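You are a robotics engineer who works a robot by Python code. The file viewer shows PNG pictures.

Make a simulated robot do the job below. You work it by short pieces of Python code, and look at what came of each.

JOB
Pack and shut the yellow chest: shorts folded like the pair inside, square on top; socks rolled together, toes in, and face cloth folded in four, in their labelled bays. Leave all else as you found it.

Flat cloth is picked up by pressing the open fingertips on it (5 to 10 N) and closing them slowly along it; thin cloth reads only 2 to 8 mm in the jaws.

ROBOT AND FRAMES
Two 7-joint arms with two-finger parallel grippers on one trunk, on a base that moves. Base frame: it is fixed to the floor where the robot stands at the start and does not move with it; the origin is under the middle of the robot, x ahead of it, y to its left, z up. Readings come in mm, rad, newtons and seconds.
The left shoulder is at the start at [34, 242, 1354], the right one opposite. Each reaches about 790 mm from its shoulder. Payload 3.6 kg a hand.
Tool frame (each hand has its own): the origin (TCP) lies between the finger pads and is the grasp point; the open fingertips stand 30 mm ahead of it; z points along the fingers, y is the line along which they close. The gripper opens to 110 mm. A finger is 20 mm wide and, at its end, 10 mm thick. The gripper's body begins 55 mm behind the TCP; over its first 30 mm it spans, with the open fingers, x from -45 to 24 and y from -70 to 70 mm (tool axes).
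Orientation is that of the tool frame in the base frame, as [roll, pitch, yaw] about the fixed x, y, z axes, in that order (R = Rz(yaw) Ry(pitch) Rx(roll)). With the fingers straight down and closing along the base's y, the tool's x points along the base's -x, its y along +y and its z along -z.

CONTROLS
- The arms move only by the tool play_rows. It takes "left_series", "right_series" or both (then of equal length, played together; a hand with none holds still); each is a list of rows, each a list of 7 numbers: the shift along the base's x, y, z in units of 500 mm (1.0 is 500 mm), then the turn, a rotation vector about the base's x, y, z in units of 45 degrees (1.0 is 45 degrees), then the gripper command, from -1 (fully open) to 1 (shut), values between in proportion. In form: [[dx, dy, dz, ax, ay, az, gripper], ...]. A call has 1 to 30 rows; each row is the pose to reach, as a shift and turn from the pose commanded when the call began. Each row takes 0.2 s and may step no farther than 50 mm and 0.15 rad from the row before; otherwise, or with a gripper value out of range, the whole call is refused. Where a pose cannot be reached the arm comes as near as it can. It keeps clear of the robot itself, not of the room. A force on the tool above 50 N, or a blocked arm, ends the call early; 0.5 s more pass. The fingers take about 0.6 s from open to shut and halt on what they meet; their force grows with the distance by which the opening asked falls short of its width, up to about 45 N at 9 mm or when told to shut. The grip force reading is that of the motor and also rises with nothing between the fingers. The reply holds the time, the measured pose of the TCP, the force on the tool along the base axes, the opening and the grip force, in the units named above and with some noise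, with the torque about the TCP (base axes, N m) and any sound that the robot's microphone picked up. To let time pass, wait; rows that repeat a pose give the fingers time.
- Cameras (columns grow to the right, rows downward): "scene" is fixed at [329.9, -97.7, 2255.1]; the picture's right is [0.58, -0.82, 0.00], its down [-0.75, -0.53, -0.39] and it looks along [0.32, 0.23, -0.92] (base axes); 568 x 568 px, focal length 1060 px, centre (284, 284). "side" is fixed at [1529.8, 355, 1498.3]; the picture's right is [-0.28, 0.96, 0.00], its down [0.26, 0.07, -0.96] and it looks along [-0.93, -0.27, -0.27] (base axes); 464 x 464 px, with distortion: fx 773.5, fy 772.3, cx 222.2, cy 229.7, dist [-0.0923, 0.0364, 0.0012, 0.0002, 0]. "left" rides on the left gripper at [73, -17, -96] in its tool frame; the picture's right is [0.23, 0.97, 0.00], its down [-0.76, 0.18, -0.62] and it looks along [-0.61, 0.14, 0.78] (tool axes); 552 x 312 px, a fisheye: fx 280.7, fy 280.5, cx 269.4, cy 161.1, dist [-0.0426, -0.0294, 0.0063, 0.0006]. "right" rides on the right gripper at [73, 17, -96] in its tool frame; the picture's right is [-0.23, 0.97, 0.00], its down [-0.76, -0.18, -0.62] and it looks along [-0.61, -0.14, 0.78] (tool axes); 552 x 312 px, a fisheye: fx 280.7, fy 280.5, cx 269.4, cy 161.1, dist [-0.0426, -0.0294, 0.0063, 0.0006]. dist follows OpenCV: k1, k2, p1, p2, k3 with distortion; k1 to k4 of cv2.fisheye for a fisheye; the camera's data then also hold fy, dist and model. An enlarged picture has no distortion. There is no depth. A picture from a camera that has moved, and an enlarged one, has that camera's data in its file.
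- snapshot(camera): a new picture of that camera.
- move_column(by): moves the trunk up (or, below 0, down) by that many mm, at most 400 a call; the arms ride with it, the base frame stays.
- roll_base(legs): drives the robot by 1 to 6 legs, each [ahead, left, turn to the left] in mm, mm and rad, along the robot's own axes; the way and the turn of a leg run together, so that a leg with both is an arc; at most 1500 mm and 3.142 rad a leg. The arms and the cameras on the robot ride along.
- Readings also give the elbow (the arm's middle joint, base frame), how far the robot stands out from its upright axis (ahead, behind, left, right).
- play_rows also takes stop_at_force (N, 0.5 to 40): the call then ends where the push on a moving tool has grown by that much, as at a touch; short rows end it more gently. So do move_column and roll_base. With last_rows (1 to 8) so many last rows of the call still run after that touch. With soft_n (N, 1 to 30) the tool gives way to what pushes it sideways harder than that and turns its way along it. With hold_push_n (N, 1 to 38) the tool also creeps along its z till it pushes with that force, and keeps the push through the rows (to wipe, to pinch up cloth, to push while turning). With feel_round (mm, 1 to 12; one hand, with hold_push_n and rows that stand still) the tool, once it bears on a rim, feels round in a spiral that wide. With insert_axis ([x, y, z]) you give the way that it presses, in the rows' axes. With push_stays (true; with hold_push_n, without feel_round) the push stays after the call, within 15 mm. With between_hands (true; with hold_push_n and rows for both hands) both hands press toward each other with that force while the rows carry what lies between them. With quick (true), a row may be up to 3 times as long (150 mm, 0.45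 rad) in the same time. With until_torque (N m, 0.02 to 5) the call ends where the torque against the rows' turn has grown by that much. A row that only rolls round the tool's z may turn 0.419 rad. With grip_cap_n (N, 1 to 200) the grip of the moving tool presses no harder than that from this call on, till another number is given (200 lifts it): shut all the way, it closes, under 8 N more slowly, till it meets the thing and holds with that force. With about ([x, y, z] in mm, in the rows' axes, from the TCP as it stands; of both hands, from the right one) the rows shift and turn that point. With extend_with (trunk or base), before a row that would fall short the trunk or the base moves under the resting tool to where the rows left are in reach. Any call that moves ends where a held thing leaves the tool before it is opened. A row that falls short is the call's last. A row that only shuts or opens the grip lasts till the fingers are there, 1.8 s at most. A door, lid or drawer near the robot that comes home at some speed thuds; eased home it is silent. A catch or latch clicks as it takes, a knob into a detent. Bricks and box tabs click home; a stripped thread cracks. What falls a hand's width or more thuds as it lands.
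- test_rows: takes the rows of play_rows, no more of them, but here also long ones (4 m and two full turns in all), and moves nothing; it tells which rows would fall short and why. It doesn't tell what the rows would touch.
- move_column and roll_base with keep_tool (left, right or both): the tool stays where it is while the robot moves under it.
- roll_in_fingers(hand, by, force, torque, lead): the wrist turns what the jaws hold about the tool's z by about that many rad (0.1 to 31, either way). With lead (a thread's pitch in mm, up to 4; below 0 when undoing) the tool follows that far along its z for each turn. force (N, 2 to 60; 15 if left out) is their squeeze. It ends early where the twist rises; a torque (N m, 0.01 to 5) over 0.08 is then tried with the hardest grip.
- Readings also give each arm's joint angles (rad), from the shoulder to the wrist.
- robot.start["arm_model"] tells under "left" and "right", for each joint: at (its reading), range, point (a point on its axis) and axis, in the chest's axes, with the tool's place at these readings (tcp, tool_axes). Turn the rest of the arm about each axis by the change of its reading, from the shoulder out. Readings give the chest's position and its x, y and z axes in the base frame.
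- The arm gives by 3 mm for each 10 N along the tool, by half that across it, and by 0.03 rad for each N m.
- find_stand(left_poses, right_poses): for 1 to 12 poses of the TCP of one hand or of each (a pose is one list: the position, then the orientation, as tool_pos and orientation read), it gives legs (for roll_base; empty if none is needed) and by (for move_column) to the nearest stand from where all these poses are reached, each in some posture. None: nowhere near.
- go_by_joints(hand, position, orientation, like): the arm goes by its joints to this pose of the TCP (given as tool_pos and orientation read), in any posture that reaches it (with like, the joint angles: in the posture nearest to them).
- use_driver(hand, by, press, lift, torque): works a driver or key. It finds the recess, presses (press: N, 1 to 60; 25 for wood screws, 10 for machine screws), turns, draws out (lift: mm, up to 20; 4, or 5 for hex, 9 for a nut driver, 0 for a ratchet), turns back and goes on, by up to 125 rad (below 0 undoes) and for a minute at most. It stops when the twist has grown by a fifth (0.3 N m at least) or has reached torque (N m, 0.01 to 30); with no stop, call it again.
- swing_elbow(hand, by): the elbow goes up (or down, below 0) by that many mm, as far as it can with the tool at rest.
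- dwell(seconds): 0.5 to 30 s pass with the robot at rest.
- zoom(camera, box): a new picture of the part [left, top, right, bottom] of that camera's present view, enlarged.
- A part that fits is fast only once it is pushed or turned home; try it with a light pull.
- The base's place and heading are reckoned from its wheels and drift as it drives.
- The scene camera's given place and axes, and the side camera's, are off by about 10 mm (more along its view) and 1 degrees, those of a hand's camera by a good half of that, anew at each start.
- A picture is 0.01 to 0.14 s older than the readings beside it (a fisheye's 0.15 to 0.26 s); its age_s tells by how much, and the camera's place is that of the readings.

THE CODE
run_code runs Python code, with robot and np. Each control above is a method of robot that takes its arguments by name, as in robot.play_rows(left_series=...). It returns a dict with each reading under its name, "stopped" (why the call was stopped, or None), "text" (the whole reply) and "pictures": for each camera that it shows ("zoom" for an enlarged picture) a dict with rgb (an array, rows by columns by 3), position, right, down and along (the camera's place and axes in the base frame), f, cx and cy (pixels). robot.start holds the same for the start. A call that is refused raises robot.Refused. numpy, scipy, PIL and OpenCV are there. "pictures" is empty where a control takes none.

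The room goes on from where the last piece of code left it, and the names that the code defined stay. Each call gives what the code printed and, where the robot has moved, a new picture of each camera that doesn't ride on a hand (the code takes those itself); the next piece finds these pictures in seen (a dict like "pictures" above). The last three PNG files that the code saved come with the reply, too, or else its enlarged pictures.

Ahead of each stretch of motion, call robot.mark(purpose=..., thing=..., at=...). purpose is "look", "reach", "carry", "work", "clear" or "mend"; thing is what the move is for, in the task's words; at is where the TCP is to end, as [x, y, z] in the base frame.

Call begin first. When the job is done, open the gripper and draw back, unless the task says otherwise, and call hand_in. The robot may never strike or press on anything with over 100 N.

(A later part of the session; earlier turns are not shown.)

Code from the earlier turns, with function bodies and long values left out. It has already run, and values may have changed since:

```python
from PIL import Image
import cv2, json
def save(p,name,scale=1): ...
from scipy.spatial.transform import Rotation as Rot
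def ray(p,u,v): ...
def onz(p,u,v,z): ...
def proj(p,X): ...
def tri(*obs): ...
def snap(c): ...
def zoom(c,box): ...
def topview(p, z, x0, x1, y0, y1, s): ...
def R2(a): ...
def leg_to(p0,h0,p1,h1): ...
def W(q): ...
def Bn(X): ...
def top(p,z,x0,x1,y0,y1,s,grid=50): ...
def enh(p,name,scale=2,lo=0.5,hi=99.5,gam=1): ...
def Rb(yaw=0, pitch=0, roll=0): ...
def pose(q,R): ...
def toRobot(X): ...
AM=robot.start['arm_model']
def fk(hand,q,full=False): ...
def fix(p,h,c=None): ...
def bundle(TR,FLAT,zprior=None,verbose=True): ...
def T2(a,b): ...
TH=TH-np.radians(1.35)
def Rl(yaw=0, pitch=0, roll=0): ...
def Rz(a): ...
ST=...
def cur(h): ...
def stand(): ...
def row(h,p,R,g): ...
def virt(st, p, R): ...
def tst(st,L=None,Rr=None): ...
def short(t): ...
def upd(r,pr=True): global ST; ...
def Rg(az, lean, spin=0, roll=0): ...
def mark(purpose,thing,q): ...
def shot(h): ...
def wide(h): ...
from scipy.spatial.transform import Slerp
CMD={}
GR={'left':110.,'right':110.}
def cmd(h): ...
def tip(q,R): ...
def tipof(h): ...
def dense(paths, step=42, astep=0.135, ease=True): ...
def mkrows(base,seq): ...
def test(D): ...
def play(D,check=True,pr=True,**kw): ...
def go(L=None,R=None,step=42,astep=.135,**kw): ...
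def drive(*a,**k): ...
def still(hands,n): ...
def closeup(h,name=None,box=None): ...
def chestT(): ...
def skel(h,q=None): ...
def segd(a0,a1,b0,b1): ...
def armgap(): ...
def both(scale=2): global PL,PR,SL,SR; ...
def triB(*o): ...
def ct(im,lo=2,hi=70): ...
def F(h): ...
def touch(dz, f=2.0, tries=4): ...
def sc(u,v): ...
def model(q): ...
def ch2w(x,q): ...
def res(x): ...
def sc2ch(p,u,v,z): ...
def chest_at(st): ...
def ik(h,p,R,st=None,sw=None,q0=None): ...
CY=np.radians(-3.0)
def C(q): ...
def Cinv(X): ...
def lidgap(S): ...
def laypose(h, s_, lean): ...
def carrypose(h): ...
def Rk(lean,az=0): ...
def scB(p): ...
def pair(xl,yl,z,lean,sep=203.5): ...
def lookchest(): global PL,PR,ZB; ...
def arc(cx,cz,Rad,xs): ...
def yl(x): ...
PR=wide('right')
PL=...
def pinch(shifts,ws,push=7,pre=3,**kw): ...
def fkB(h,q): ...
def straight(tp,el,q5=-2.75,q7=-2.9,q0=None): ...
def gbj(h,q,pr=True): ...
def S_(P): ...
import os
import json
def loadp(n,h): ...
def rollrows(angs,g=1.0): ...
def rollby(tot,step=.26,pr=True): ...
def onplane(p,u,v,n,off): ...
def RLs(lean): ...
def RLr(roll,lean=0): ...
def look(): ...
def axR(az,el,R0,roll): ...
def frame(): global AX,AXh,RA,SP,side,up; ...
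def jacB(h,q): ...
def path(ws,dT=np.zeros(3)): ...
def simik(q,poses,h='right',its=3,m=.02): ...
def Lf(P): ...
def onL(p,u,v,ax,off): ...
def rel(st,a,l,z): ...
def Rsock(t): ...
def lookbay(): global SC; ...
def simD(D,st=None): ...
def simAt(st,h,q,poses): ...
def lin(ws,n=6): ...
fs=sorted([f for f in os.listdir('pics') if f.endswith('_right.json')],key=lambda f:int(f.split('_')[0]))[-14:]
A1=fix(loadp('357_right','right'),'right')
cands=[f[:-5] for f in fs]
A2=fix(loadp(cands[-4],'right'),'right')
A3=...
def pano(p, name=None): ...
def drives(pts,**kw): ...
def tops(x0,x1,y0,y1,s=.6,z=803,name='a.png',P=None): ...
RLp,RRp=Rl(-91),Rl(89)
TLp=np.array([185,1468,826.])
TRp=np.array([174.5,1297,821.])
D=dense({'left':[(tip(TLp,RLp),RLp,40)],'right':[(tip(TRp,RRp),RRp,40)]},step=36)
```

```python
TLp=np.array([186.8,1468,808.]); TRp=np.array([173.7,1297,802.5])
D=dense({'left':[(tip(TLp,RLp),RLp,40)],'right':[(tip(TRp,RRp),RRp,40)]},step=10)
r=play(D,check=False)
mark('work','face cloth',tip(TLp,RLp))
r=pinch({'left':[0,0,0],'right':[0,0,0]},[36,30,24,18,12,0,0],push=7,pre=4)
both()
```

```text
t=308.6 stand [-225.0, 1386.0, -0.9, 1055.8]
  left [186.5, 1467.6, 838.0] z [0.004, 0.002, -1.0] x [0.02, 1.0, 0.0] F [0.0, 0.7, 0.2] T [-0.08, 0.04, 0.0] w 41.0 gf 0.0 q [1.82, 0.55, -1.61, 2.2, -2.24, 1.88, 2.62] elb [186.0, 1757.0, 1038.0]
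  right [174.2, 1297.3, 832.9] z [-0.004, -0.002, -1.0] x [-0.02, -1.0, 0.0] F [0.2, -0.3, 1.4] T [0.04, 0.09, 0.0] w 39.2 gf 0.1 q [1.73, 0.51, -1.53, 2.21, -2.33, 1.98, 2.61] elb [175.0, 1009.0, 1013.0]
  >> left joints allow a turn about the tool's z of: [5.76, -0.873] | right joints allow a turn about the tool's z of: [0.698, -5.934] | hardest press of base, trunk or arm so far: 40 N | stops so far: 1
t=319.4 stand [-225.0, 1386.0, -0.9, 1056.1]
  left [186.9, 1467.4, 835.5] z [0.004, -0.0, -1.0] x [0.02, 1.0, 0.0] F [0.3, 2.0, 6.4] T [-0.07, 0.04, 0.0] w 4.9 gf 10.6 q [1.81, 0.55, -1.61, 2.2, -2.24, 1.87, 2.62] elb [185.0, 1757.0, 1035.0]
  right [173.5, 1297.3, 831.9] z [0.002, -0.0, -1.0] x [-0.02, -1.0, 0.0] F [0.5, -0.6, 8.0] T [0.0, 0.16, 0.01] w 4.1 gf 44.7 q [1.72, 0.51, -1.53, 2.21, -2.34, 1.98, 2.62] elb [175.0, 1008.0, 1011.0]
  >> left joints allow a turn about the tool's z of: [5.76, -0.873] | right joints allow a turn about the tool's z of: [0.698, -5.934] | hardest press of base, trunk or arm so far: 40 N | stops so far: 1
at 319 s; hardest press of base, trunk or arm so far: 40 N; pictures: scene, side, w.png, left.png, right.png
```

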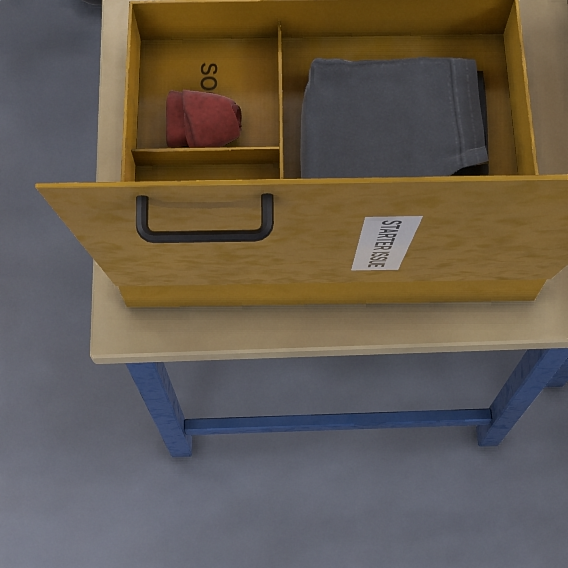

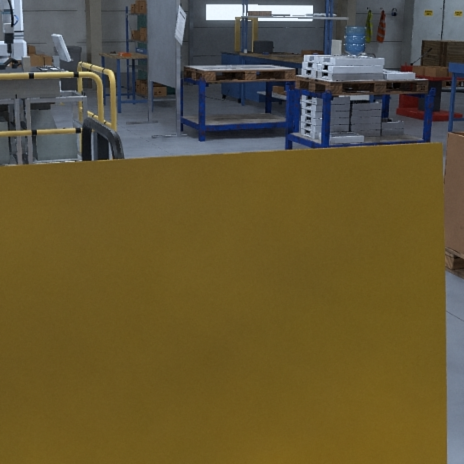

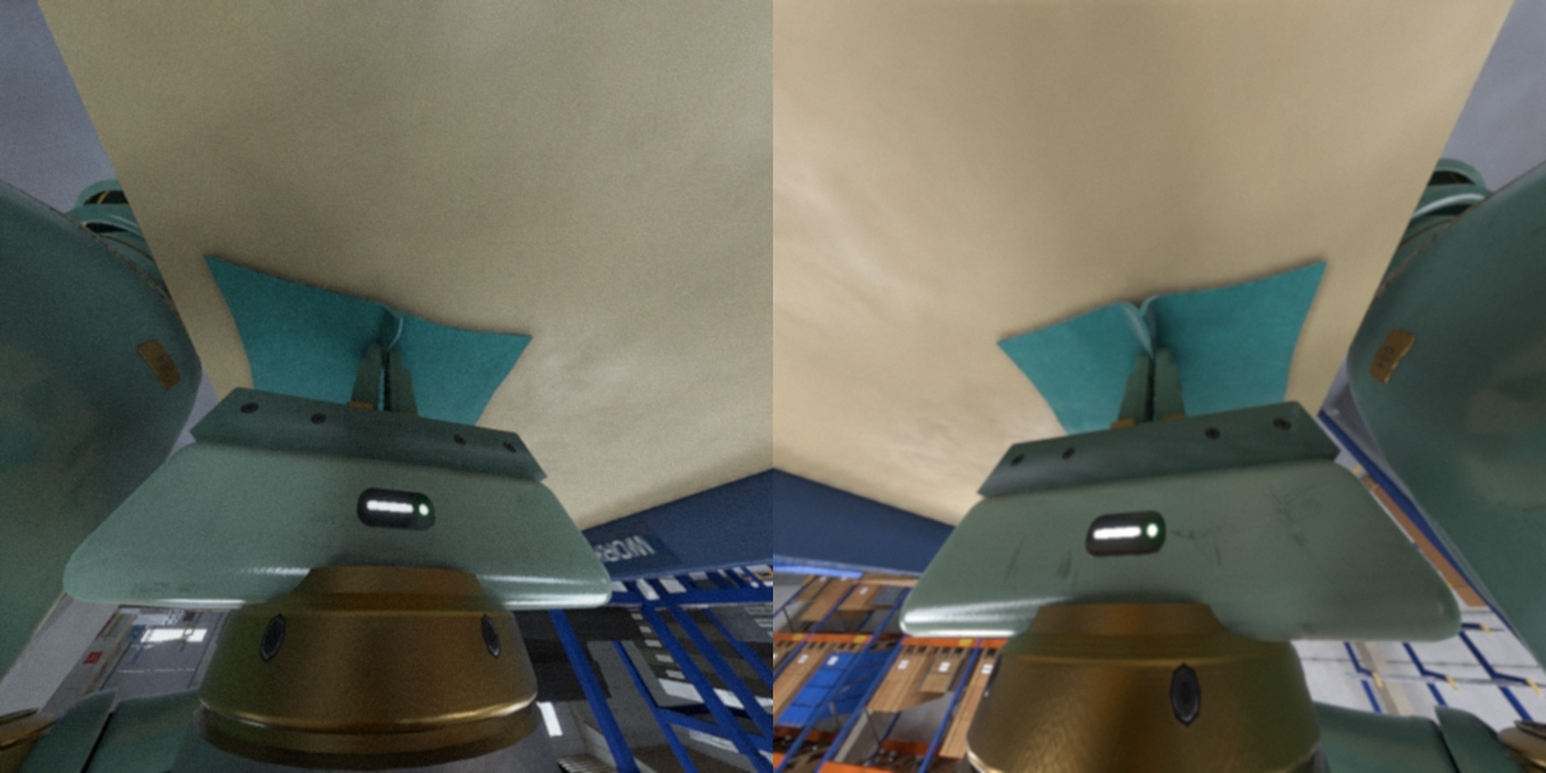

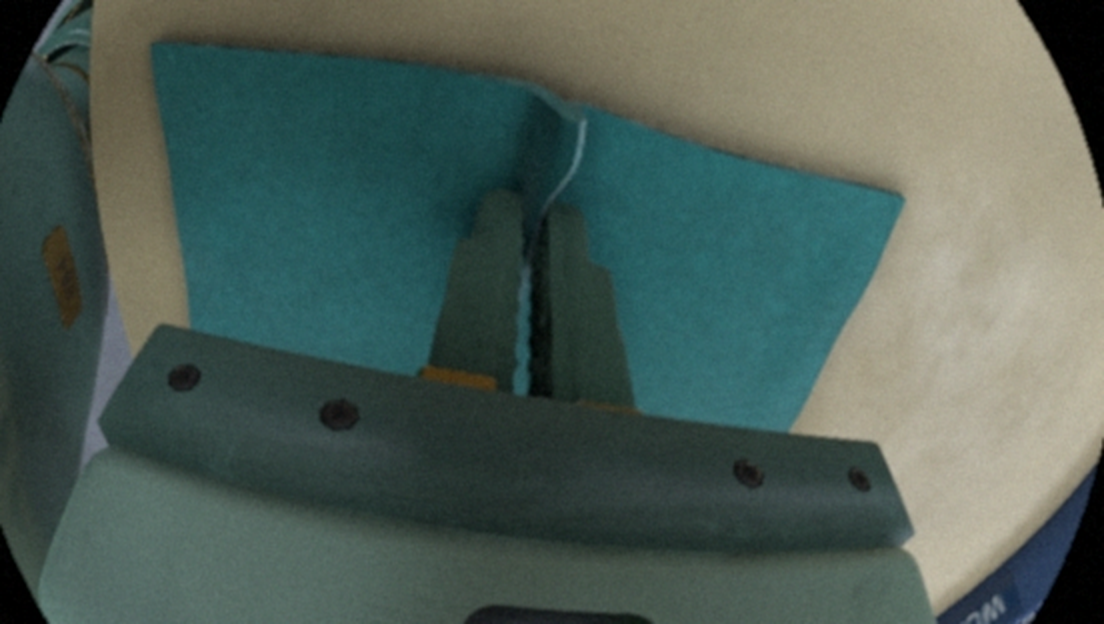

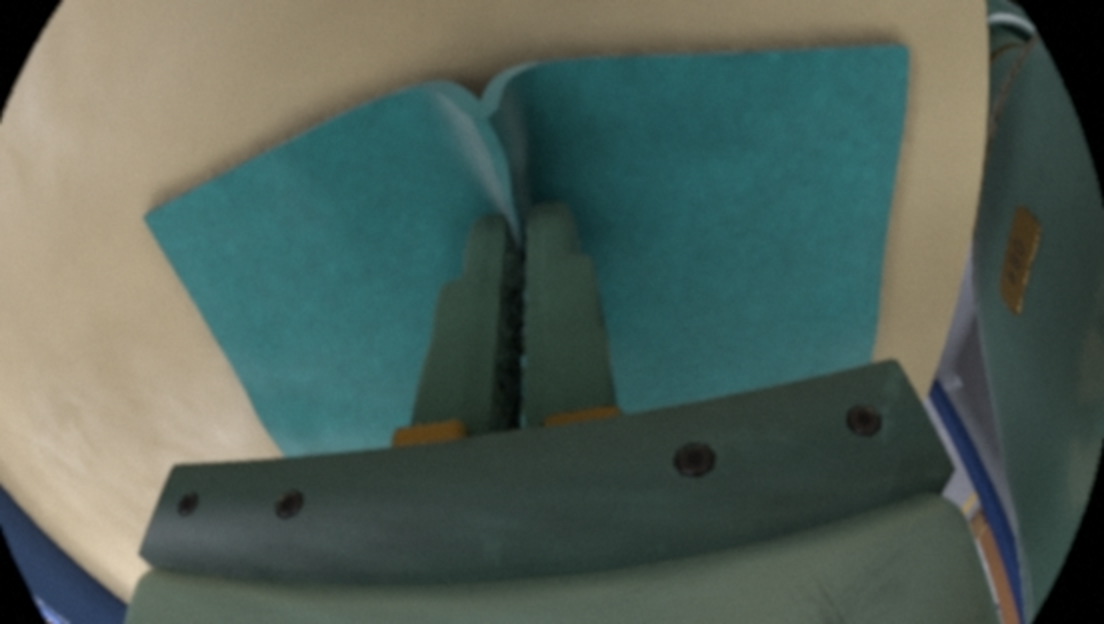

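```python
tops(-10,380,1180,1590)
zl=fix(zoom('left',[210,20,330,140]),'left'); zr=fix(zoom('right',[190,15,310,135]),'right')
Image.fromarray(np.hstack([ct(zl['rgb']),ct(zr['rgb'])])).save('b.png')
```

```text
at 319 s; hardest press of base, trunk or arm so far: 40 N; pictures: a.png, b.png
```

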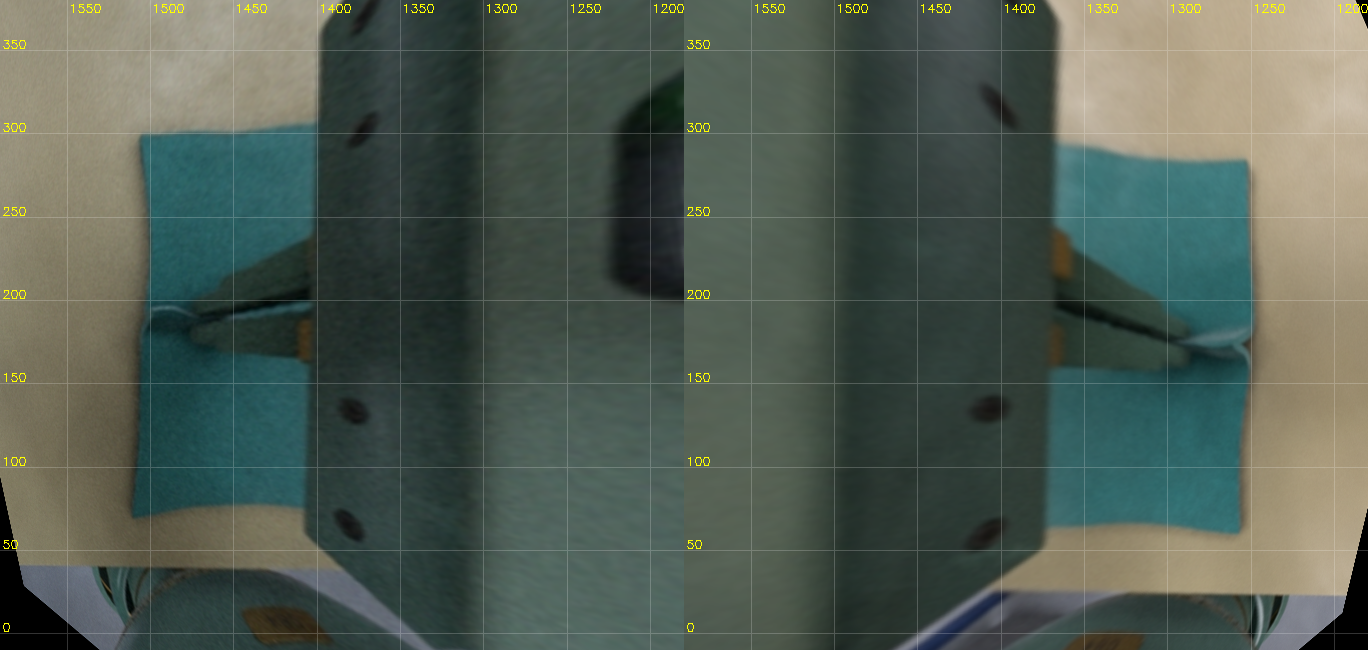

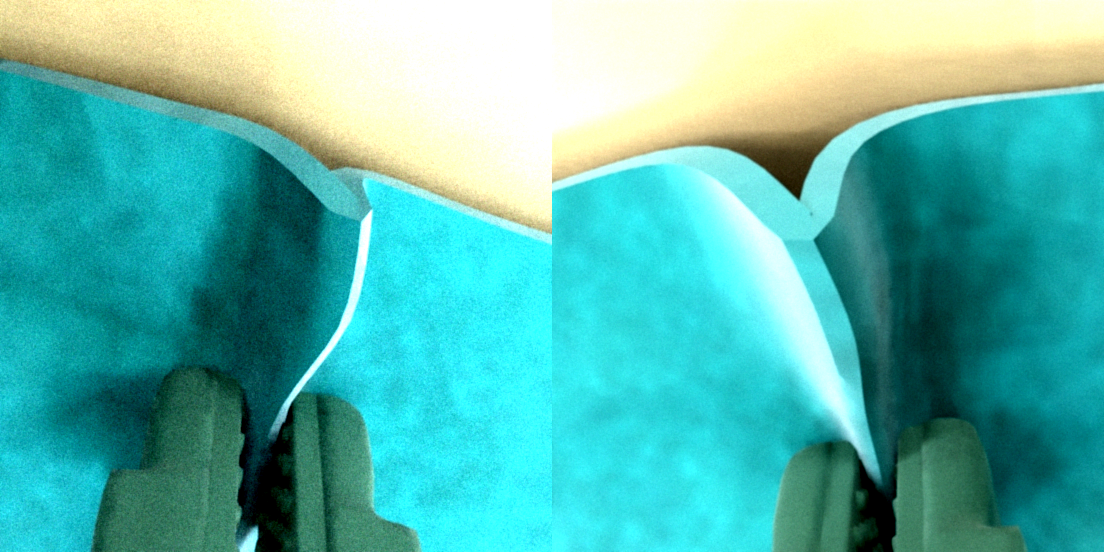

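```python
TL0=tipof('left'); TR0=tipof('right'); print(TL0,TR0)
def pair(dx,dz,pt,w=0,dy=0):
    A,B=Rl(-91,pt),Rl(89,pt)
    return (tip(TL0+[dx,dy+.5,dz],A),A,w),(tip(TR0+[dx,dy-.5,dz],B),B,w)
def pairD(ws,**k):
    P=[pair(*w) for w in ws]; return dense({'left':[p[0] for p in P],'right':[p[1] for p in P]},**k)
up_=[(0,20,0),(0,80,-4),(0,136,-10)]
lay=[(28,116,-14),(68,96,-18),(108,66,-23),(138,36,-27),(162,9,-30)]
D=pairD(up_+lay,step=22); o=simD(D); print(test(D)); print(o['left'][0][::4].round(2))
D=pairD(up_,step=22)
mark('work','face cloth',D['left'][-1][0])
r=play(D); both()
```

```text
[ 186.96689793 1467.38925396  805.50019361] [ 173.53970451 1297.28201547  801.90003805]
left end q [ 1.89  0.09 -1.87  0.74 -1.84  2.28  1.39] elbow [ 215. 1617. 1050.] min elbow z 1042.0 err 0.0
right end q [ 1.85  0.08 -1.78  0.79 -1.93  2.3   1.45] elbow [ 206. 1139. 1042.] min elbow z 1018.0 err 0.0
armgap 171 lidgap 915
every row is in reach
[[ 1.83  0.55 -1.59  2.2  -2.22  1.89  2.61]
 [ 1.99  0.54 -1.47  2.1  -1.98  2.04  2.47]
 [ 2.03  0.5  -1.51  1.84 -1.88  2.12  2.22]
 [ 1.99  0.37 -1.66  1.42 -1.86  2.15  1.89]
 [ 1.9   0.14 -1.83  0.85 -1.84  2.25  1.47]]
t=321.4 stand [-225.0, 1386.0, -0.9, 1055.8]
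  left [192.2, 1467.9, 968.3] z [-0.175, 0.001, -0.985] x [0.02, 1.0, -0.0] F [0.2, 0.4, -0.2] T [-0.14, 0.0, 0.03] w 4.6 gf 10.4 q [2.05, 0.52, -1.43, 2.0, -1.88, 2.13, 2.37] elb [184.0, 1751.0, 1108.0]
  right [179.5, 1296.5, 964.1] z [-0.174, -0.001, -0.985] x [-0.02, -1.0, 0.0] F [0.6, 0.2, -1.1] T [0.05, -0.01, -0.01] w 3.8 gf 44.5 q [1.97, 0.48, -1.34, 2.02, -1.98, 2.22, 2.39] elb [180.0, 1017.0, 1087.0]
  >> left joints allow a turn about the tool's z of: [5.411, -1.047] | right joints allow a turn about the tool's z of: [0.873, -5.411] | hardest press of base, trunk or arm so far: 40 N | stops so far: 1
at 324 s; hardest press of base, trunk or arm so far: 40 N; pictures: scene, side, w.png, left.png, right.png
```

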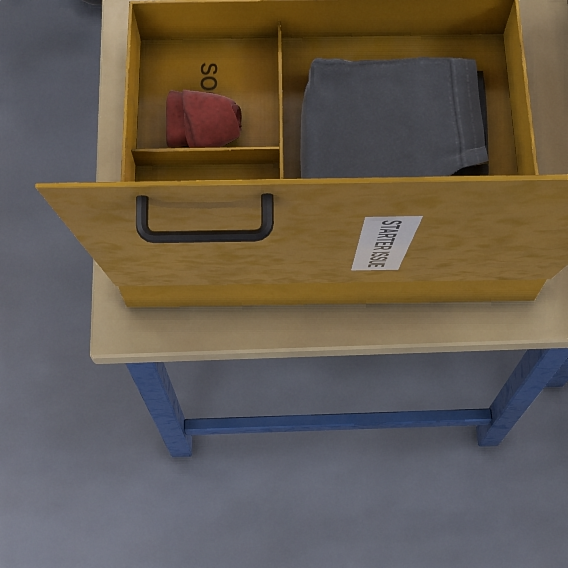

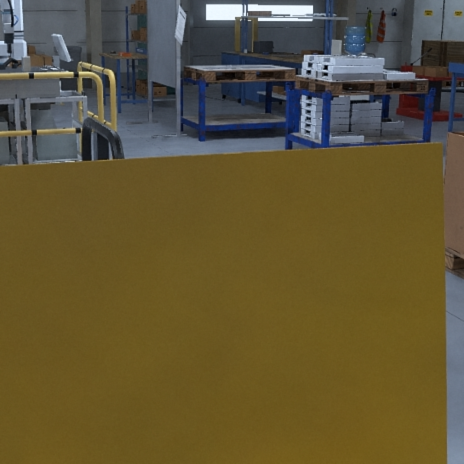

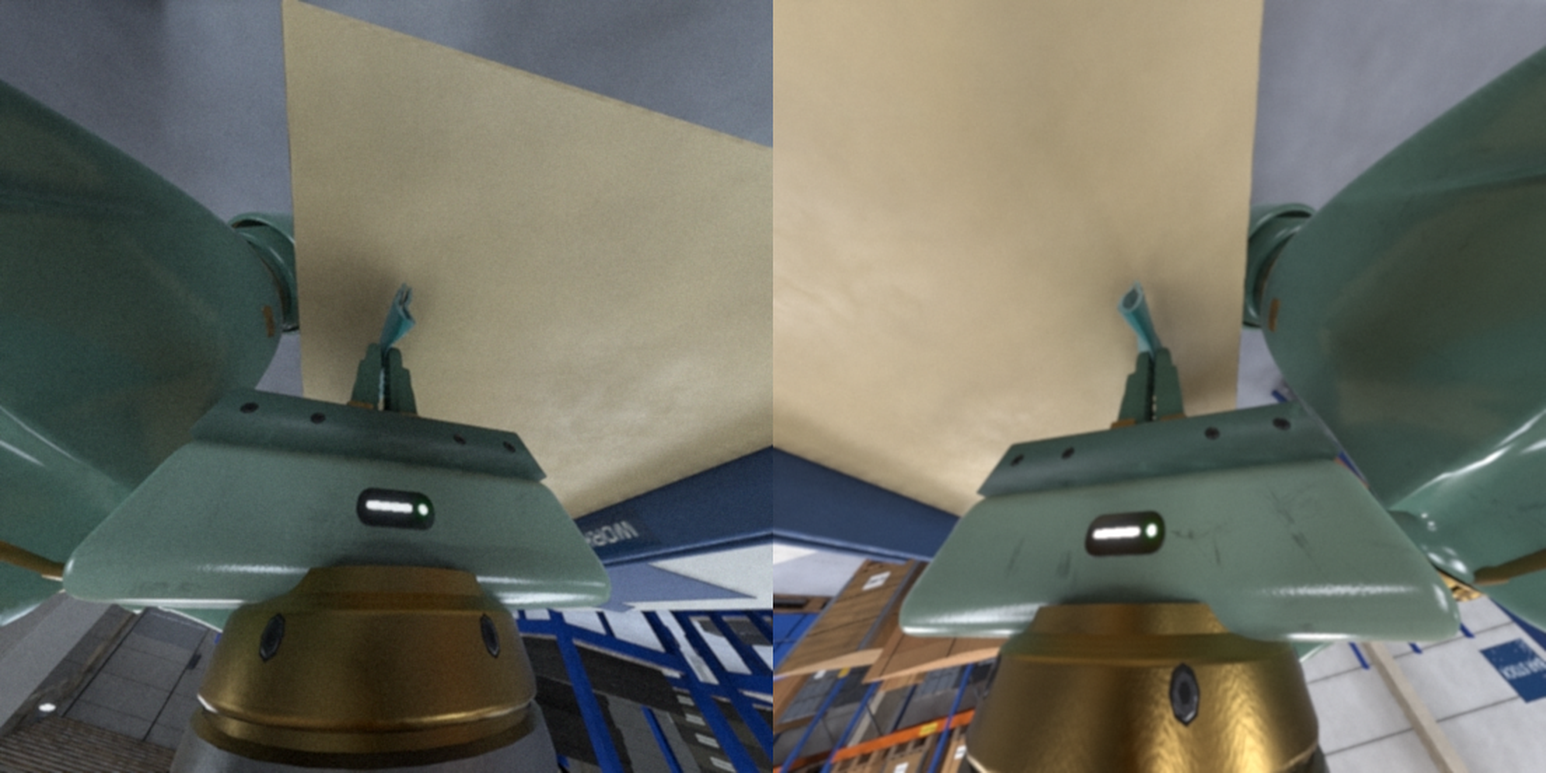

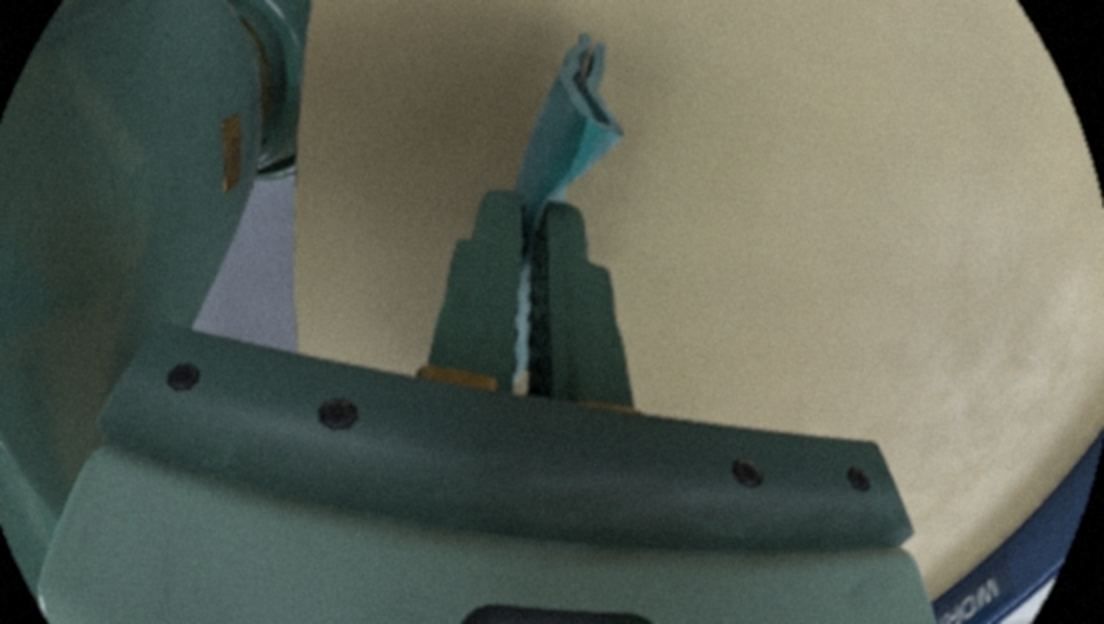

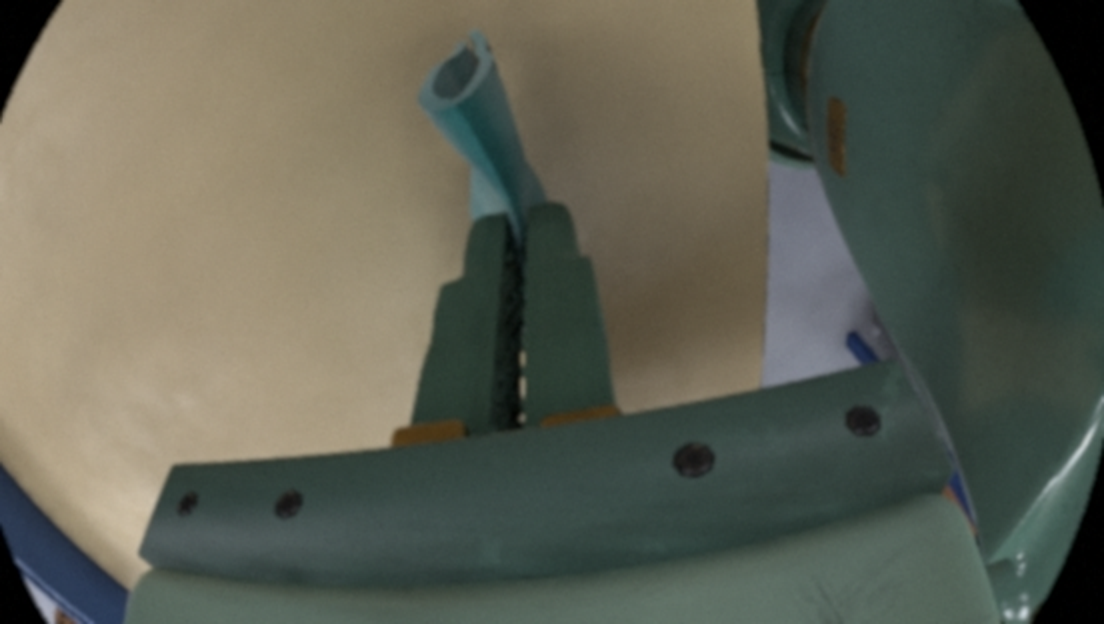

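```python
lay=[(12,126,-12),(34,114,-14),(70,96,-18),(108,67,-22),(138,37,-26),(160,10,-29)]
D=pairD(lay,step=18)
mark('work','face cloth',D['left'][-1][0])
r=play(D); both(); tops(120,420,1180,1590,z=805)
```

```text
t=326.5 stand [-225.0, 1386.0, -0.9, 1055.8]
  left [361.5, 1468.3, 838.7] z [-0.486, -0.002, -0.874] x [0.01, 1.0, -0.01] F [-0.2, -1.2, 0.0] T [-0.18, 0.04, 0.11] w 4.6 gf 9.9 q [1.88, 0.13, -1.83, 0.82, -1.86, 2.24, 1.46] elb [215.0, 1628.0, 1049.0]
  right [348.3, 1297.1, 834.4] z [-0.488, 0.005, -0.873] x [-0.01, -1.0, 0.0] F [0.8, 2.1, -0.4] T [0.03, -0.01, 0.0] w 3.8 gf 45.3 q [1.85, 0.11, -1.76, 0.86, -1.93, 2.26, 1.5] elb [206.0, 1129.0, 1041.0]
  >> left joints allow a turn about the tool's z of: [4.363, -1.571] | right joints allow a turn about the tool's z of: [1.571, -4.538] | hardest press of base, trunk or arm so far: 40 N | stops so far: 1
at 327 s; hardest press of base, trunk or arm so far: 40 N; pictures: scene, side, left.png, right.png, a.png
```

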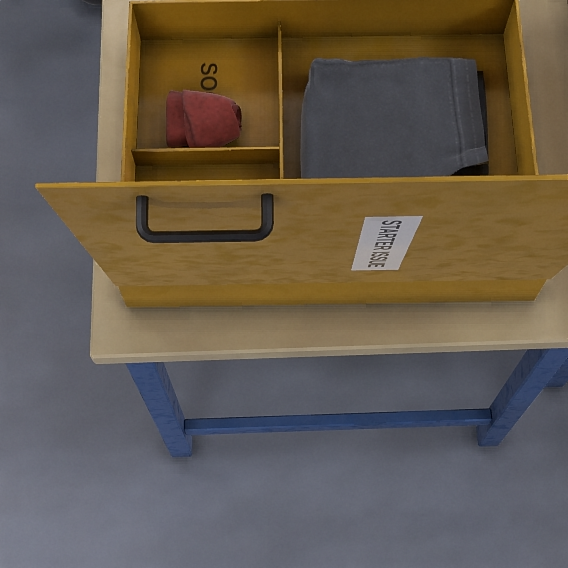

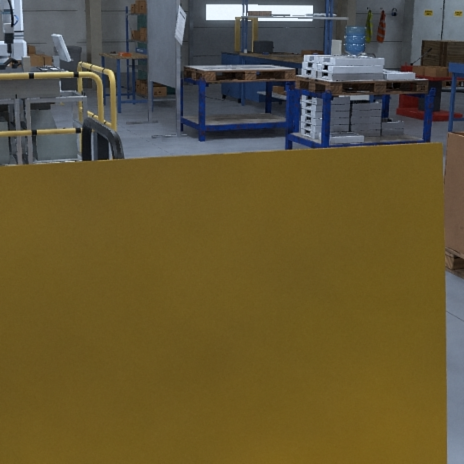

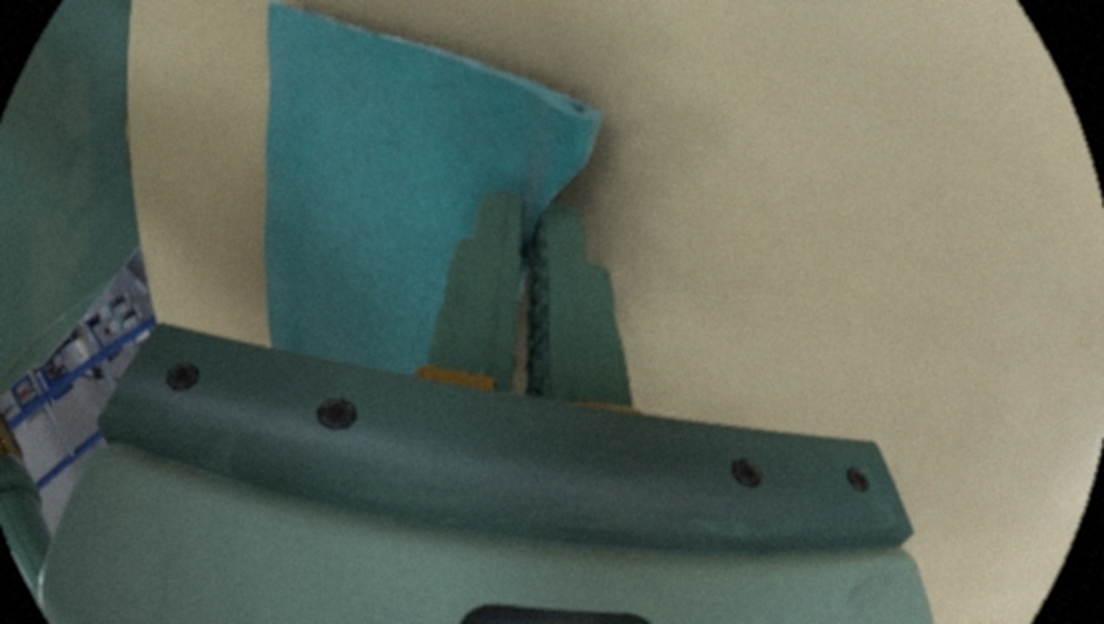

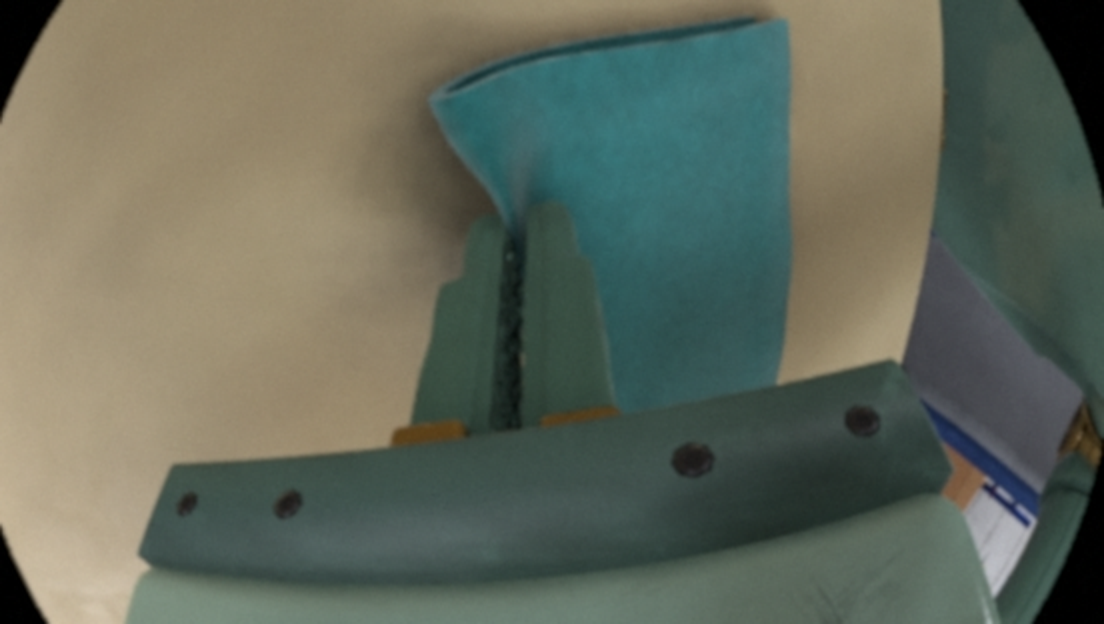

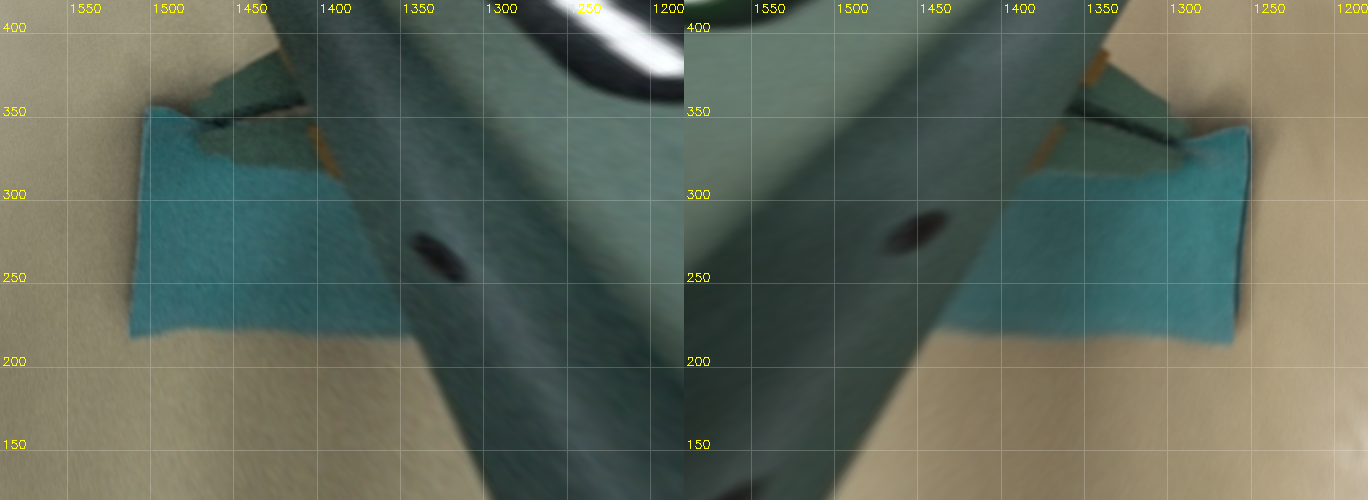

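```python
zl=fix(zoom('left',[115,0,215,60]),'left'); zr=fix(zoom('right',[320,0,420,60]),'right')
Image.fromarray(np.hstack([zl['rgb'],zr['rgb']]).astype('uint8')).save('b.png')
Image.fromarray(np.hstack([top(zl,805,200,300,1470,1540,.15,grid=10),top(zr,803,200,300,1230,1300,.15,grid=10)])).save('a.png')
```

```text
at 327 s; hardest press of base, trunk or arm so far: 40 N; pictures: b.png, a.png
```

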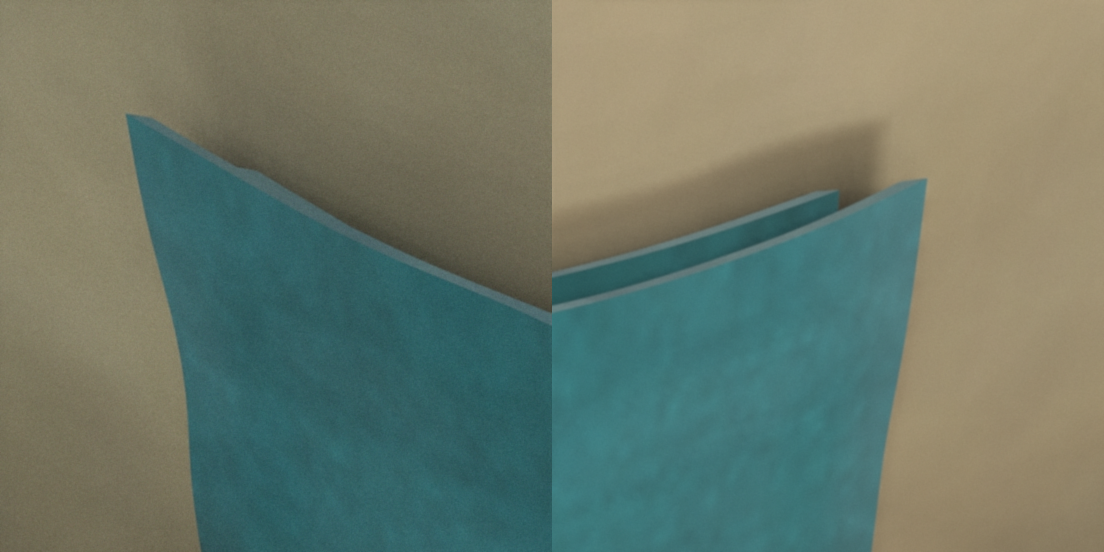

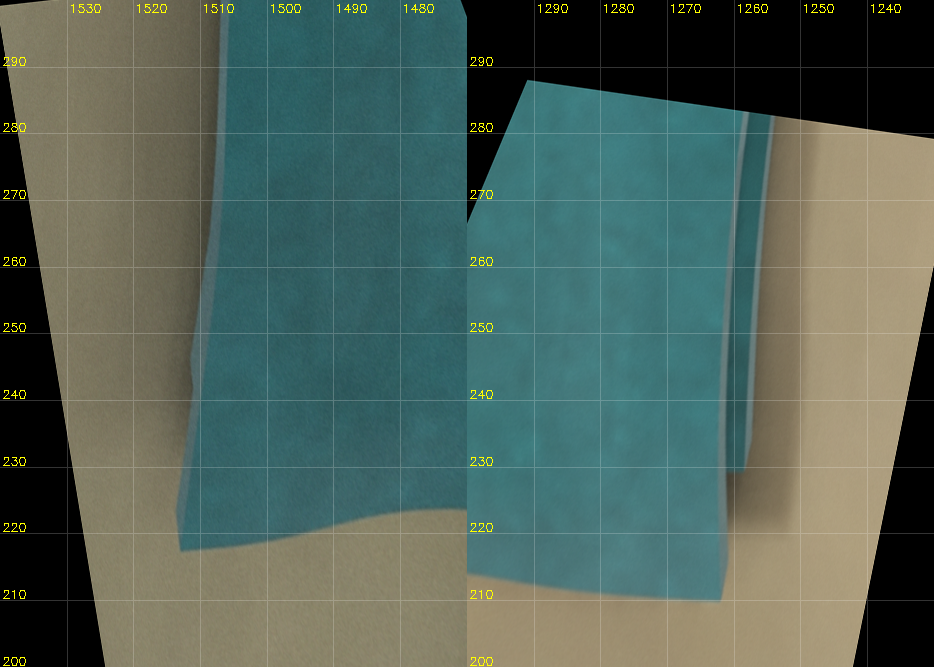

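```python
sc=scB(snap('scene'))
for nm,(u,v),z_ in (('leg foot a',(174,456),0),('leg foot b',(192,456),0),('leg foot c',(190,440),0),('corner',(91,356),801)): print(nm,Bn(onz(sc,u,v,z_)).round())
HY,HZ,HR,HN,HX=-460,900,405,45,151
def lidpose(phi,back=0,tilt=0):
    f=np.radians(phi); er=np.array([0,np.cos(f),np.sin(f)]); n=np.array([0,-np.sin(f),np.cos(f)])
    P=np.array([HX,HY,HZ])+HR*er+HN*n
    R=Rz(CY)@Rot.from_euler('x',f+np.radians(tilt)).as_matrix()@np.diag([1.,-1,-1])
    return C(P)-back*R[:,2],R
S3=(-222,350,-6,1055.8)
T1=tipof('right'); R1_=cur('right')[1]; st0=stand()
Rpk=Rl(135,0); Ppk=np.array([-222+120,1386-590,1010.])
ws=[(cur('right')[0],R1_),(cur('right')[0]+[20,0,60],R1_),(np.array([300,1150,1000.]),Rl(110,-10)),(np.array([130,900,1010.]),Rl(125,0)),(Ppk,Rpk)]
qs,E,er=simik(ST['right_joint angles'],lin(ws,8)); print(np.c_[qs,E,er][7::8].round(2),E[:,2].min())
qk=qs[-1]; Pk3,Rk3=virt(st0,Ppk,Rpk)
A=Rz(np.radians(S3[2]-st0[2])); Pk3=A@(Ppk-[st0[0],st0[1],0])+[S3[0],S3[1],0]; Rk3=A@Rpk; print(Pk3.round())
ws=[(Pk3,Rk3),(np.array([-20,-230,1150.]),Slerp([0,1],Rot.from_matrix([Rk3,lidpose(99)[1]]))(.5).as_matrix()),lidpose(99,100),lidpose(99)]+[lidpose(f) for f in (80,60,40,20,0)]
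qs,E,er=simAt(S3,'right',qk,lin(ws,8)); print(np.c_[qs,E,er][7::8].round(2))
```

```text
leg foot a [18. -7.  0.]
leg foot b [ 56. -10.   0.]
leg foot c [53. 25.  0.]
corner [-18. -20. 801.]
[[   1.97    0.01   -1.87    0.64   -1.92    2.45    1.26  205.52 1160.63 1075.95    0.  ]
 [   2.26    0.72   -1.7     1.6    -1.96    2.27    1.29  126.26  951.92 1143.94    0.  ]
 [   2.95    1.49   -2.55    1.91   -2.84    2.84    0.02  -70.52  830.02 1077.13  155.32]
 [   1.83    2.43   -1.06    1.99   -2.46    2.68   -0.74 -329.45  921.49 1072.05    0.  ]] 1045.0658849481802
[-152. -249. 1010.]
[[   0.9     2.27   -0.75    1.27   -1.45    2.84   -1.26 -239.11 -146.41 1215.02    0.06]
 [  -0.12    2.12    0.23    0.89   -0.48    2.84   -1.03  -59.38 -176.3  1193.34    0.  ]
 [   0.16    2.41   -0.2     1.36    0.04    2.49   -1.04  -89.17 -124.02 1271.89    0.  ]
 [   0.27    2.55    0.06    1.55    0.17    1.94   -0.61 -108.32  -81.91 1308.69    0.  ]
 [   0.12    2.55    0.64    1.66   -0.04    1.41   -0.02  -74.03  -72.55 1310.39    0.  ]
 [  -0.12    2.55    1.12    1.78   -0.64    1.21    0.61  -21.53  -70.74 1295.47   72.17]
 [   1.73    2.55   -1.94    2.49    2.84   -1.76    2.98 -387.1   -75.99 1072.23  592.6 ]
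 [   2.95    0.54   -2.55    2.46    2.84   -0.18    2.98    9.28  -65.66 1283.59  369.96]]
at 327 s; hardest press of base, trunk or arm so far: 40 N; pictures: none, as the robot has not moved
```

```python
rng=np.random.default_rng(0); rgR=np.array(AM['right']['range'])
def lidpose(phi,back=0,tilt=0,flip=False):
    f=np.radians(phi); er=np.array([0,np.cos(f),np.sin(f)]); n=np.array([0,-np.sin(f),np.cos(f)])
    P=np.array([HX,HY,HZ])+HR*er+HN*n
    R=Rz(CY)@Rot.from_euler('x',f+np.radians(tilt)).as_matrix()@np.diag([1.,-1,-1])
    if flip: R=R@Rz(np.pi)
    return C(P)-back*R[:,2],R
def skelAt(st,h,q):
    c_,A_=chest_at(st); pt,Rt,pts,_=fk(h,q,True); return np.vstack([pts[[1,3,5]],pt])@A_.T+c_
def lidgap2(S,phi):
    o=[]; f=np.radians(phi); hs=np.array([0,np.cos(f),np.sin(f)])
    for i,rad in ((0,55),(1,55)):
        Pn=Cinv(S[i]+np.linspace(0,1,20)[:,None]*(S[i+1]-S[i])); d=Pn-[0,HY,HZ]; s_=np.clip(d@hs,0,470); xx=np.clip(d[:,0],-5,597)
        o.append((np.linalg.norm(d-np.c_[xx,s_*hs[1],s_*hs[2]],axis=1)-rad).min())
    return min(o)
res=[]
phis=np.linspace(99,0,23)
for st in ((-222,350,-6,1055.8),(-222,300,0,1055.8),(-222,400,-10,1055.8)):
  for flip in (False,True):
    for t0,t1 in ((0,0),(-15,15)):
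      poses=[lidpose(f,0,t1+(t0-t1)*f/99,flip) for f in phis]
      for sw in (-40,-10,20,50):
        for seed in ([2.0,1.0,-1.5,1.3,-2,2,1],[2.0,1.0,-1.5,1.3,1,-2,-1.5],[2.0,1.0,-1.5,1.3,-2,2,-2],[2.0,1.0,-1.5,1.3,1,-2,1.5]):
            q,S,e,sw_=ik('right',*poses[0],st=st,q0=np.array(seed,float),sw=sw)
            if e>2: continue
            qs,E,er=simAt(st,'right',q,poses)
            m=np.minimum(qs-rgR[:,0],rgR[:,1]-qs).min()
            if er.max()<2:
                g=min(lidgap2(skelAt(st,'right',a),f) for a,f in zip(qs[::2],phis[::2]))
                res.append((round(m,2),round(g),st[1],flip,t0,sw,q.round(2),qs[-1].round(2),E[0].round(),E[-1].round()))
res.sort(key=lambda a:-min(a[0],a[1]/150))
for a in res[:14]: print(*a)
print(len(res))
```

```text
0.4 55 400 False -15 -40 [ 2.22  1.02 -1.07  0.89 -1.2   2.46 -0.21] [ 2.21  0.   -1.66  1.7  -1.62  1.4   1.13] [ -22. -140. 1129.] [ 151.  115. 1155.]
0.4 55 400 False -15 -40 [ 2.22  1.02 -1.07  0.89 -1.2   2.46 -0.21] [ 2.21  0.   -1.66  1.7  -1.62  1.4   1.13] [ -22. -140. 1129.] [ 151.  115. 1155.]
0.33 67 350 False -15 -40 [ 2.16  1.18 -1.01  1.21 -0.96  2.11  0.09] [ 2.27 -0.07 -1.71  1.63 -1.55  1.33  1.2 ] [ -25. -197. 1107.] [ 164.  114. 1169.]
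0.33 67 350 False -15 -40 [ 2.16  1.18 -1.01  1.21 -0.96  2.11  0.09] [ 2.27 -0.07 -1.71  1.63 -1.55  1.33  1.2 ] [ -25. -197. 1107.] [ 164.  114. 1169.]
0.33 67 350 False -15 -40 [ 2.16  1.18 -1.01  1.21 -0.96  2.11  0.09] [ 2.27 -0.07 -1.71  1.63 -1.55  1.33  1.2 ] [ -25. -197. 1107.] [ 164.  114. 1169.]
0.31 60 300 False -15 -40 [ 2.18  1.36 -1.02  1.46 -0.82  1.88  0.28] [ 2.3  -0.09 -1.75  1.58 -1.51  1.3   1.28] [ -19. -244. 1093.] [ 183.  113. 1175.]
0.31 60 300 False -15 -40 [ 2.18  1.36 -1.02  1.46 -0.82  1.88  0.28] [ 2.3  -0.09 -1.75  1.58 -1.51  1.3   1.28] [ -19. -244. 1093.] [ 183.  113. 1175.]
0.31 60 300 False -15 -40 [ 2.18  1.36 -1.02  1.46 -0.82  1.88  0.28] [ 2.3  -0.09 -1.75  1.58 -1.51  1.3   1.28] [ -19. -244. 1093.] [ 183.  113. 1175.]
0.23 67 400 False 0 -40 [ 1.97  1.11 -0.87  1.08 -0.79  2.06  0.05] [ 2.33 -0.17 -1.75  1.53 -1.57  1.62  0.99] [ -36. -154. 1085.] [ 139.  170. 1182.]
0.23 67 400 False 0 -40 [ 1.97  1.11 -0.87  1.08 -0.79  2.06  0.05] [ 2.33 -0.17 -1.75  1.53 -1.57  1.62  0.99] [ -36. -154. 1085.] [ 139.  170. 1182.]
0.23 67 400 False 0 -40 [ 1.97  1.11 -0.87  1.08 -0.79  2.06  0.05] [ 2.33 -0.17 -1.75  1.53 -1.57  1.62  0.99] [ -36. -154. 1085.] [ 139.  170. 1182.]
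0.17 73 350 False 0 -40 [ 1.81  1.24 -0.72  1.36 -0.66  1.79  0.21] [ 2.32 -0.23 -1.74  1.43 -1.58  1.65  1.03] [ -37. -205. 1066.] [ 153.  166. 1176.]
0.17 73 350 False 0 -40 [ 1.81  1.24 -0.72  1.36 -0.66  1.79  0.21] [ 2.32 -0.23 -1.74  1.43 -1.58  1.65  1.03] [ -37. -205. 1066.] [ 153.  166. 1176.]
0.17 73 350 False 0 -40 [ 1.81  1.24 -0.72  1.36 -0.66  1.79  0.21] [ 2.32 -0.23 -1.74  1.43 -1.58  1.65  1.03] [ -37. -205. 1066.] [ 153.  166. 1176.]
63
at 327 s; hardest press of base, trunk or arm so far: 40 N; pictures: none, as the robot has not moved
```

```python
for q in ([1.9,1.85,-1.0,1.4,-1.2,2.0,.2],[2.0,1.9,-1.2,1.3,-1.4,2.0,.4],[1.9,1.9,-1.2,1.3,-1.6,2.1,.6],[2.0,2.05,-1.3,1.4,-1.5,1.9,.6]):
    S=skelAt(S3,'right',q); p,R,_=fkB('right',q); print(q,S[1:].round().tolist(),R[:,2].round(2),R[:,0].round(2))
qK=np.array([2.0,2.0,-1.25,1.35,-1.5,2.0,.6])
q0=np.array(ST['right_joint angles'])
pr_,Rr_=cmd('right'); zr_=Rr_[:,2]
rel_R=[(pr_+[0,0,4],Rr_,22),(pr_+[0,0,8]-12*zr_,Rr_,36),(pr_+[0,0,14]-32*zr_,Rr_,40)]
qs,E,er=simik(q0,[a[:2] for a in rel_R]); q1=qs[-1]
for t in np.linspace(0,1,6):
    p,R,pts=fkB('right',q1+(qK-q1)*t); print((p+30*R[:,2]).round(),R[:,2].round(2),pts[3].round())
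```

```text
[1.9, 1.85, -1.0, 1.4, -1.2, 2.0, 0.2] [[-221.0, -204.0, 1064.0], [-38.0, -363.0, 1222.0], [87.0, -238.0, 1153.0]] [ 0.6   0.72 -0.36] [ 0.69 -0.69 -0.23]
[2.0, 1.9, -1.2, 1.3, -1.4, 2.0, 0.4] [[-233.0, -200.0, 1051.0], [-65.0, -399.0, 1175.0], [71.0, -306.0, 1082.0]] [ 0.67  0.56 -0.49] [ 0.34 -0.82 -0.46]
[1.9, 1.9, -1.2, 1.3, -1.6, 2.1, 0.6] [[-233.0, -200.0, 1058.0], [-53.0, -401.0, 1163.0], [58.0, -317.0, 1034.0]] [ 0.54  0.49 -0.68] [ 0.02 -0.82 -0.58]
[2.0, 2.05, -1.3, 1.4, -1.5, 1.9, 0.6] [[-274.0, -181.0, 1042.0], [-106.0, -393.0, 1143.0], [27.0, -330.0, 1023.0]] [ 0.67  0.39 -0.63] [ 0.02 -0.86 -0.5 ]
[ 349. 1297.  854.] [-0.48  0.   -0.87] [ 207. 1151. 1069.]
[ 374. 1174.  881.] [-0.41  0.29 -0.86] [ 187. 1031. 1074.]
[ 364. 1047.  915.] [-0.21  0.52 -0.83] [ 123.  927. 1074.]
[315. 926. 953.] [ 0.07  0.64 -0.77] [  23.  855. 1069.]
[228. 823. 991.] [ 0.39  0.62 -0.69] [ -96.  827. 1059.]
[ 110.  753. 1027.] [ 0.66  0.46 -0.59] [-217.  847. 1045.]
at 327 s; hardest press of base, trunk or arm so far: 40 N; pictures: none, as the robot has not moved
```

```python
qK=np.array([2.05,1.75,-1.2,1.4,-1.4,2.0,.5])
pl,Rl_=cmd('left'); zl_=Rl_[:,2]
rel_L=[(pl+[0,0,4],Rl_,22),(pl+[0,0,8]-12*zl_,Rl_,36),(pl+[0,0,14]-32*zl_,Rl_,42)]
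R2p_=Rl(-181); T2=np.array([293,1376,885.])
wR=[(*fkB('right',q1+(qK-q1)*t)[:2],60) for t in (.15,.35,.55,.8,1)]
pe=tip(T2,R2p_); p3=rel_L[-1][0]; sl=Slerp([0,1],Rot.from_matrix([Rl_,R2p_]))
wL=[(p3+(pe-p3)*t+[0,0,h],sl(t).as_matrix(),46) for t,h in ((.08,12),(.3,20),(.55,18),(.82,8),(1,0))]
D1=dense({'left':rel_L,'right':rel_R},step=8)
D1={h:D1[h][:-1]+[D1[h][-1]] for h in D1}
sv=dict(CMD),dict(GR)
for h,w in (('left',rel_L),('right',rel_R)): CMD[h]=w[-1][:2]; GR[h]=w[-1][2]
D2=dense({'left':wL,'right':wR},step=42)
CMD.clear(); CMD.update(sv[0]); GR.update(sv[1])
D={h:D1[h]+D2[h] for h in D1}; print(len(D1['left']),len(D['left'])); o=simD(D); print(test(D))
qr=o['right'][0][-1]
def arc(s0,s1,n=14):
    p0,p1=np.array(s0[:2],float),np.array(s1[:2],float); dh=np.radians(s1[2]-s0[2]); out=[]
    for t in np.linspace(0,1,n):
        if abs(dh)<1e-6: p=p0+(p1-p0)*t
        else:
            c=(p1-p0)[0]+1j*(p1-p0)[1]; z=c*(np.exp(1j*dh*t)-1)/(np.exp(1j*dh)-1); p=p0+[z.real,z.imag]
        out.append((p[0],p[1],s0[2]+(s1[2]-s0[2])*t,1055.8))
    return out
for st in arc(stand(),(-300,640,-22))[::2]+arc((-300,640,-22),S3)[::2]+[S3]:
    S=skelAt(st,'right',qr); print(np.round(st[:3]),S[3].round(),lidgap(S))
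```

```text
7 23
left end q [ 2.08  0.2  -1.66  1.57 -1.95  1.84  0.77] elbow [ 209. 1653. 1113.] min elbow z 1053.0 err 0.0
right end q [ 2.1   1.75 -1.24  1.4  -1.42  2.01  0.5 ] elbow [-141.  829. 1053.] min elbow z 1045.0 err 0.0
armgap 171 lidgap 636
every row is in reach
[-225. 1386.   -1.] [ 178.  828. 1102.] 636
[-219. 1270.   -4.] [ 153.  690. 1102.] 504
[-219. 1154.   -7.] [ 119.  554. 1102.] 377
[-225. 1038.  -11.] [  78.  420. 1102.] 259
[-239.  923.  -14.] [  29.  289. 1102.] 168
[-258.  809.  -17.] [ -27.  160. 1102.] 98
[-285.  696.  -20.] [ -90.   35. 1102.] 69
[-300.  640.  -22.] [-124.  -26. 1102.] 109
[-293.  594.  -20.] [ -89.  -64. 1102.] 93
[-285.  549.  -17.] [ -52. -100. 1102.] 93
[-274.  503.  -15.] [ -14. -134. 1102.] 108
[-262.  459.  -12.] [  26. -167. 1102.] 134
[-247.  415.  -10.] [  67. -198. 1102.] 163
[-231.  371.   -7.] [ 109. -228. 1102.] 128
[-222  350   -6] [ 131. -242. 1102.] 109
at 327 s; hardest press of base, trunk or arm so far: 40 N; pictures: scene, side
```

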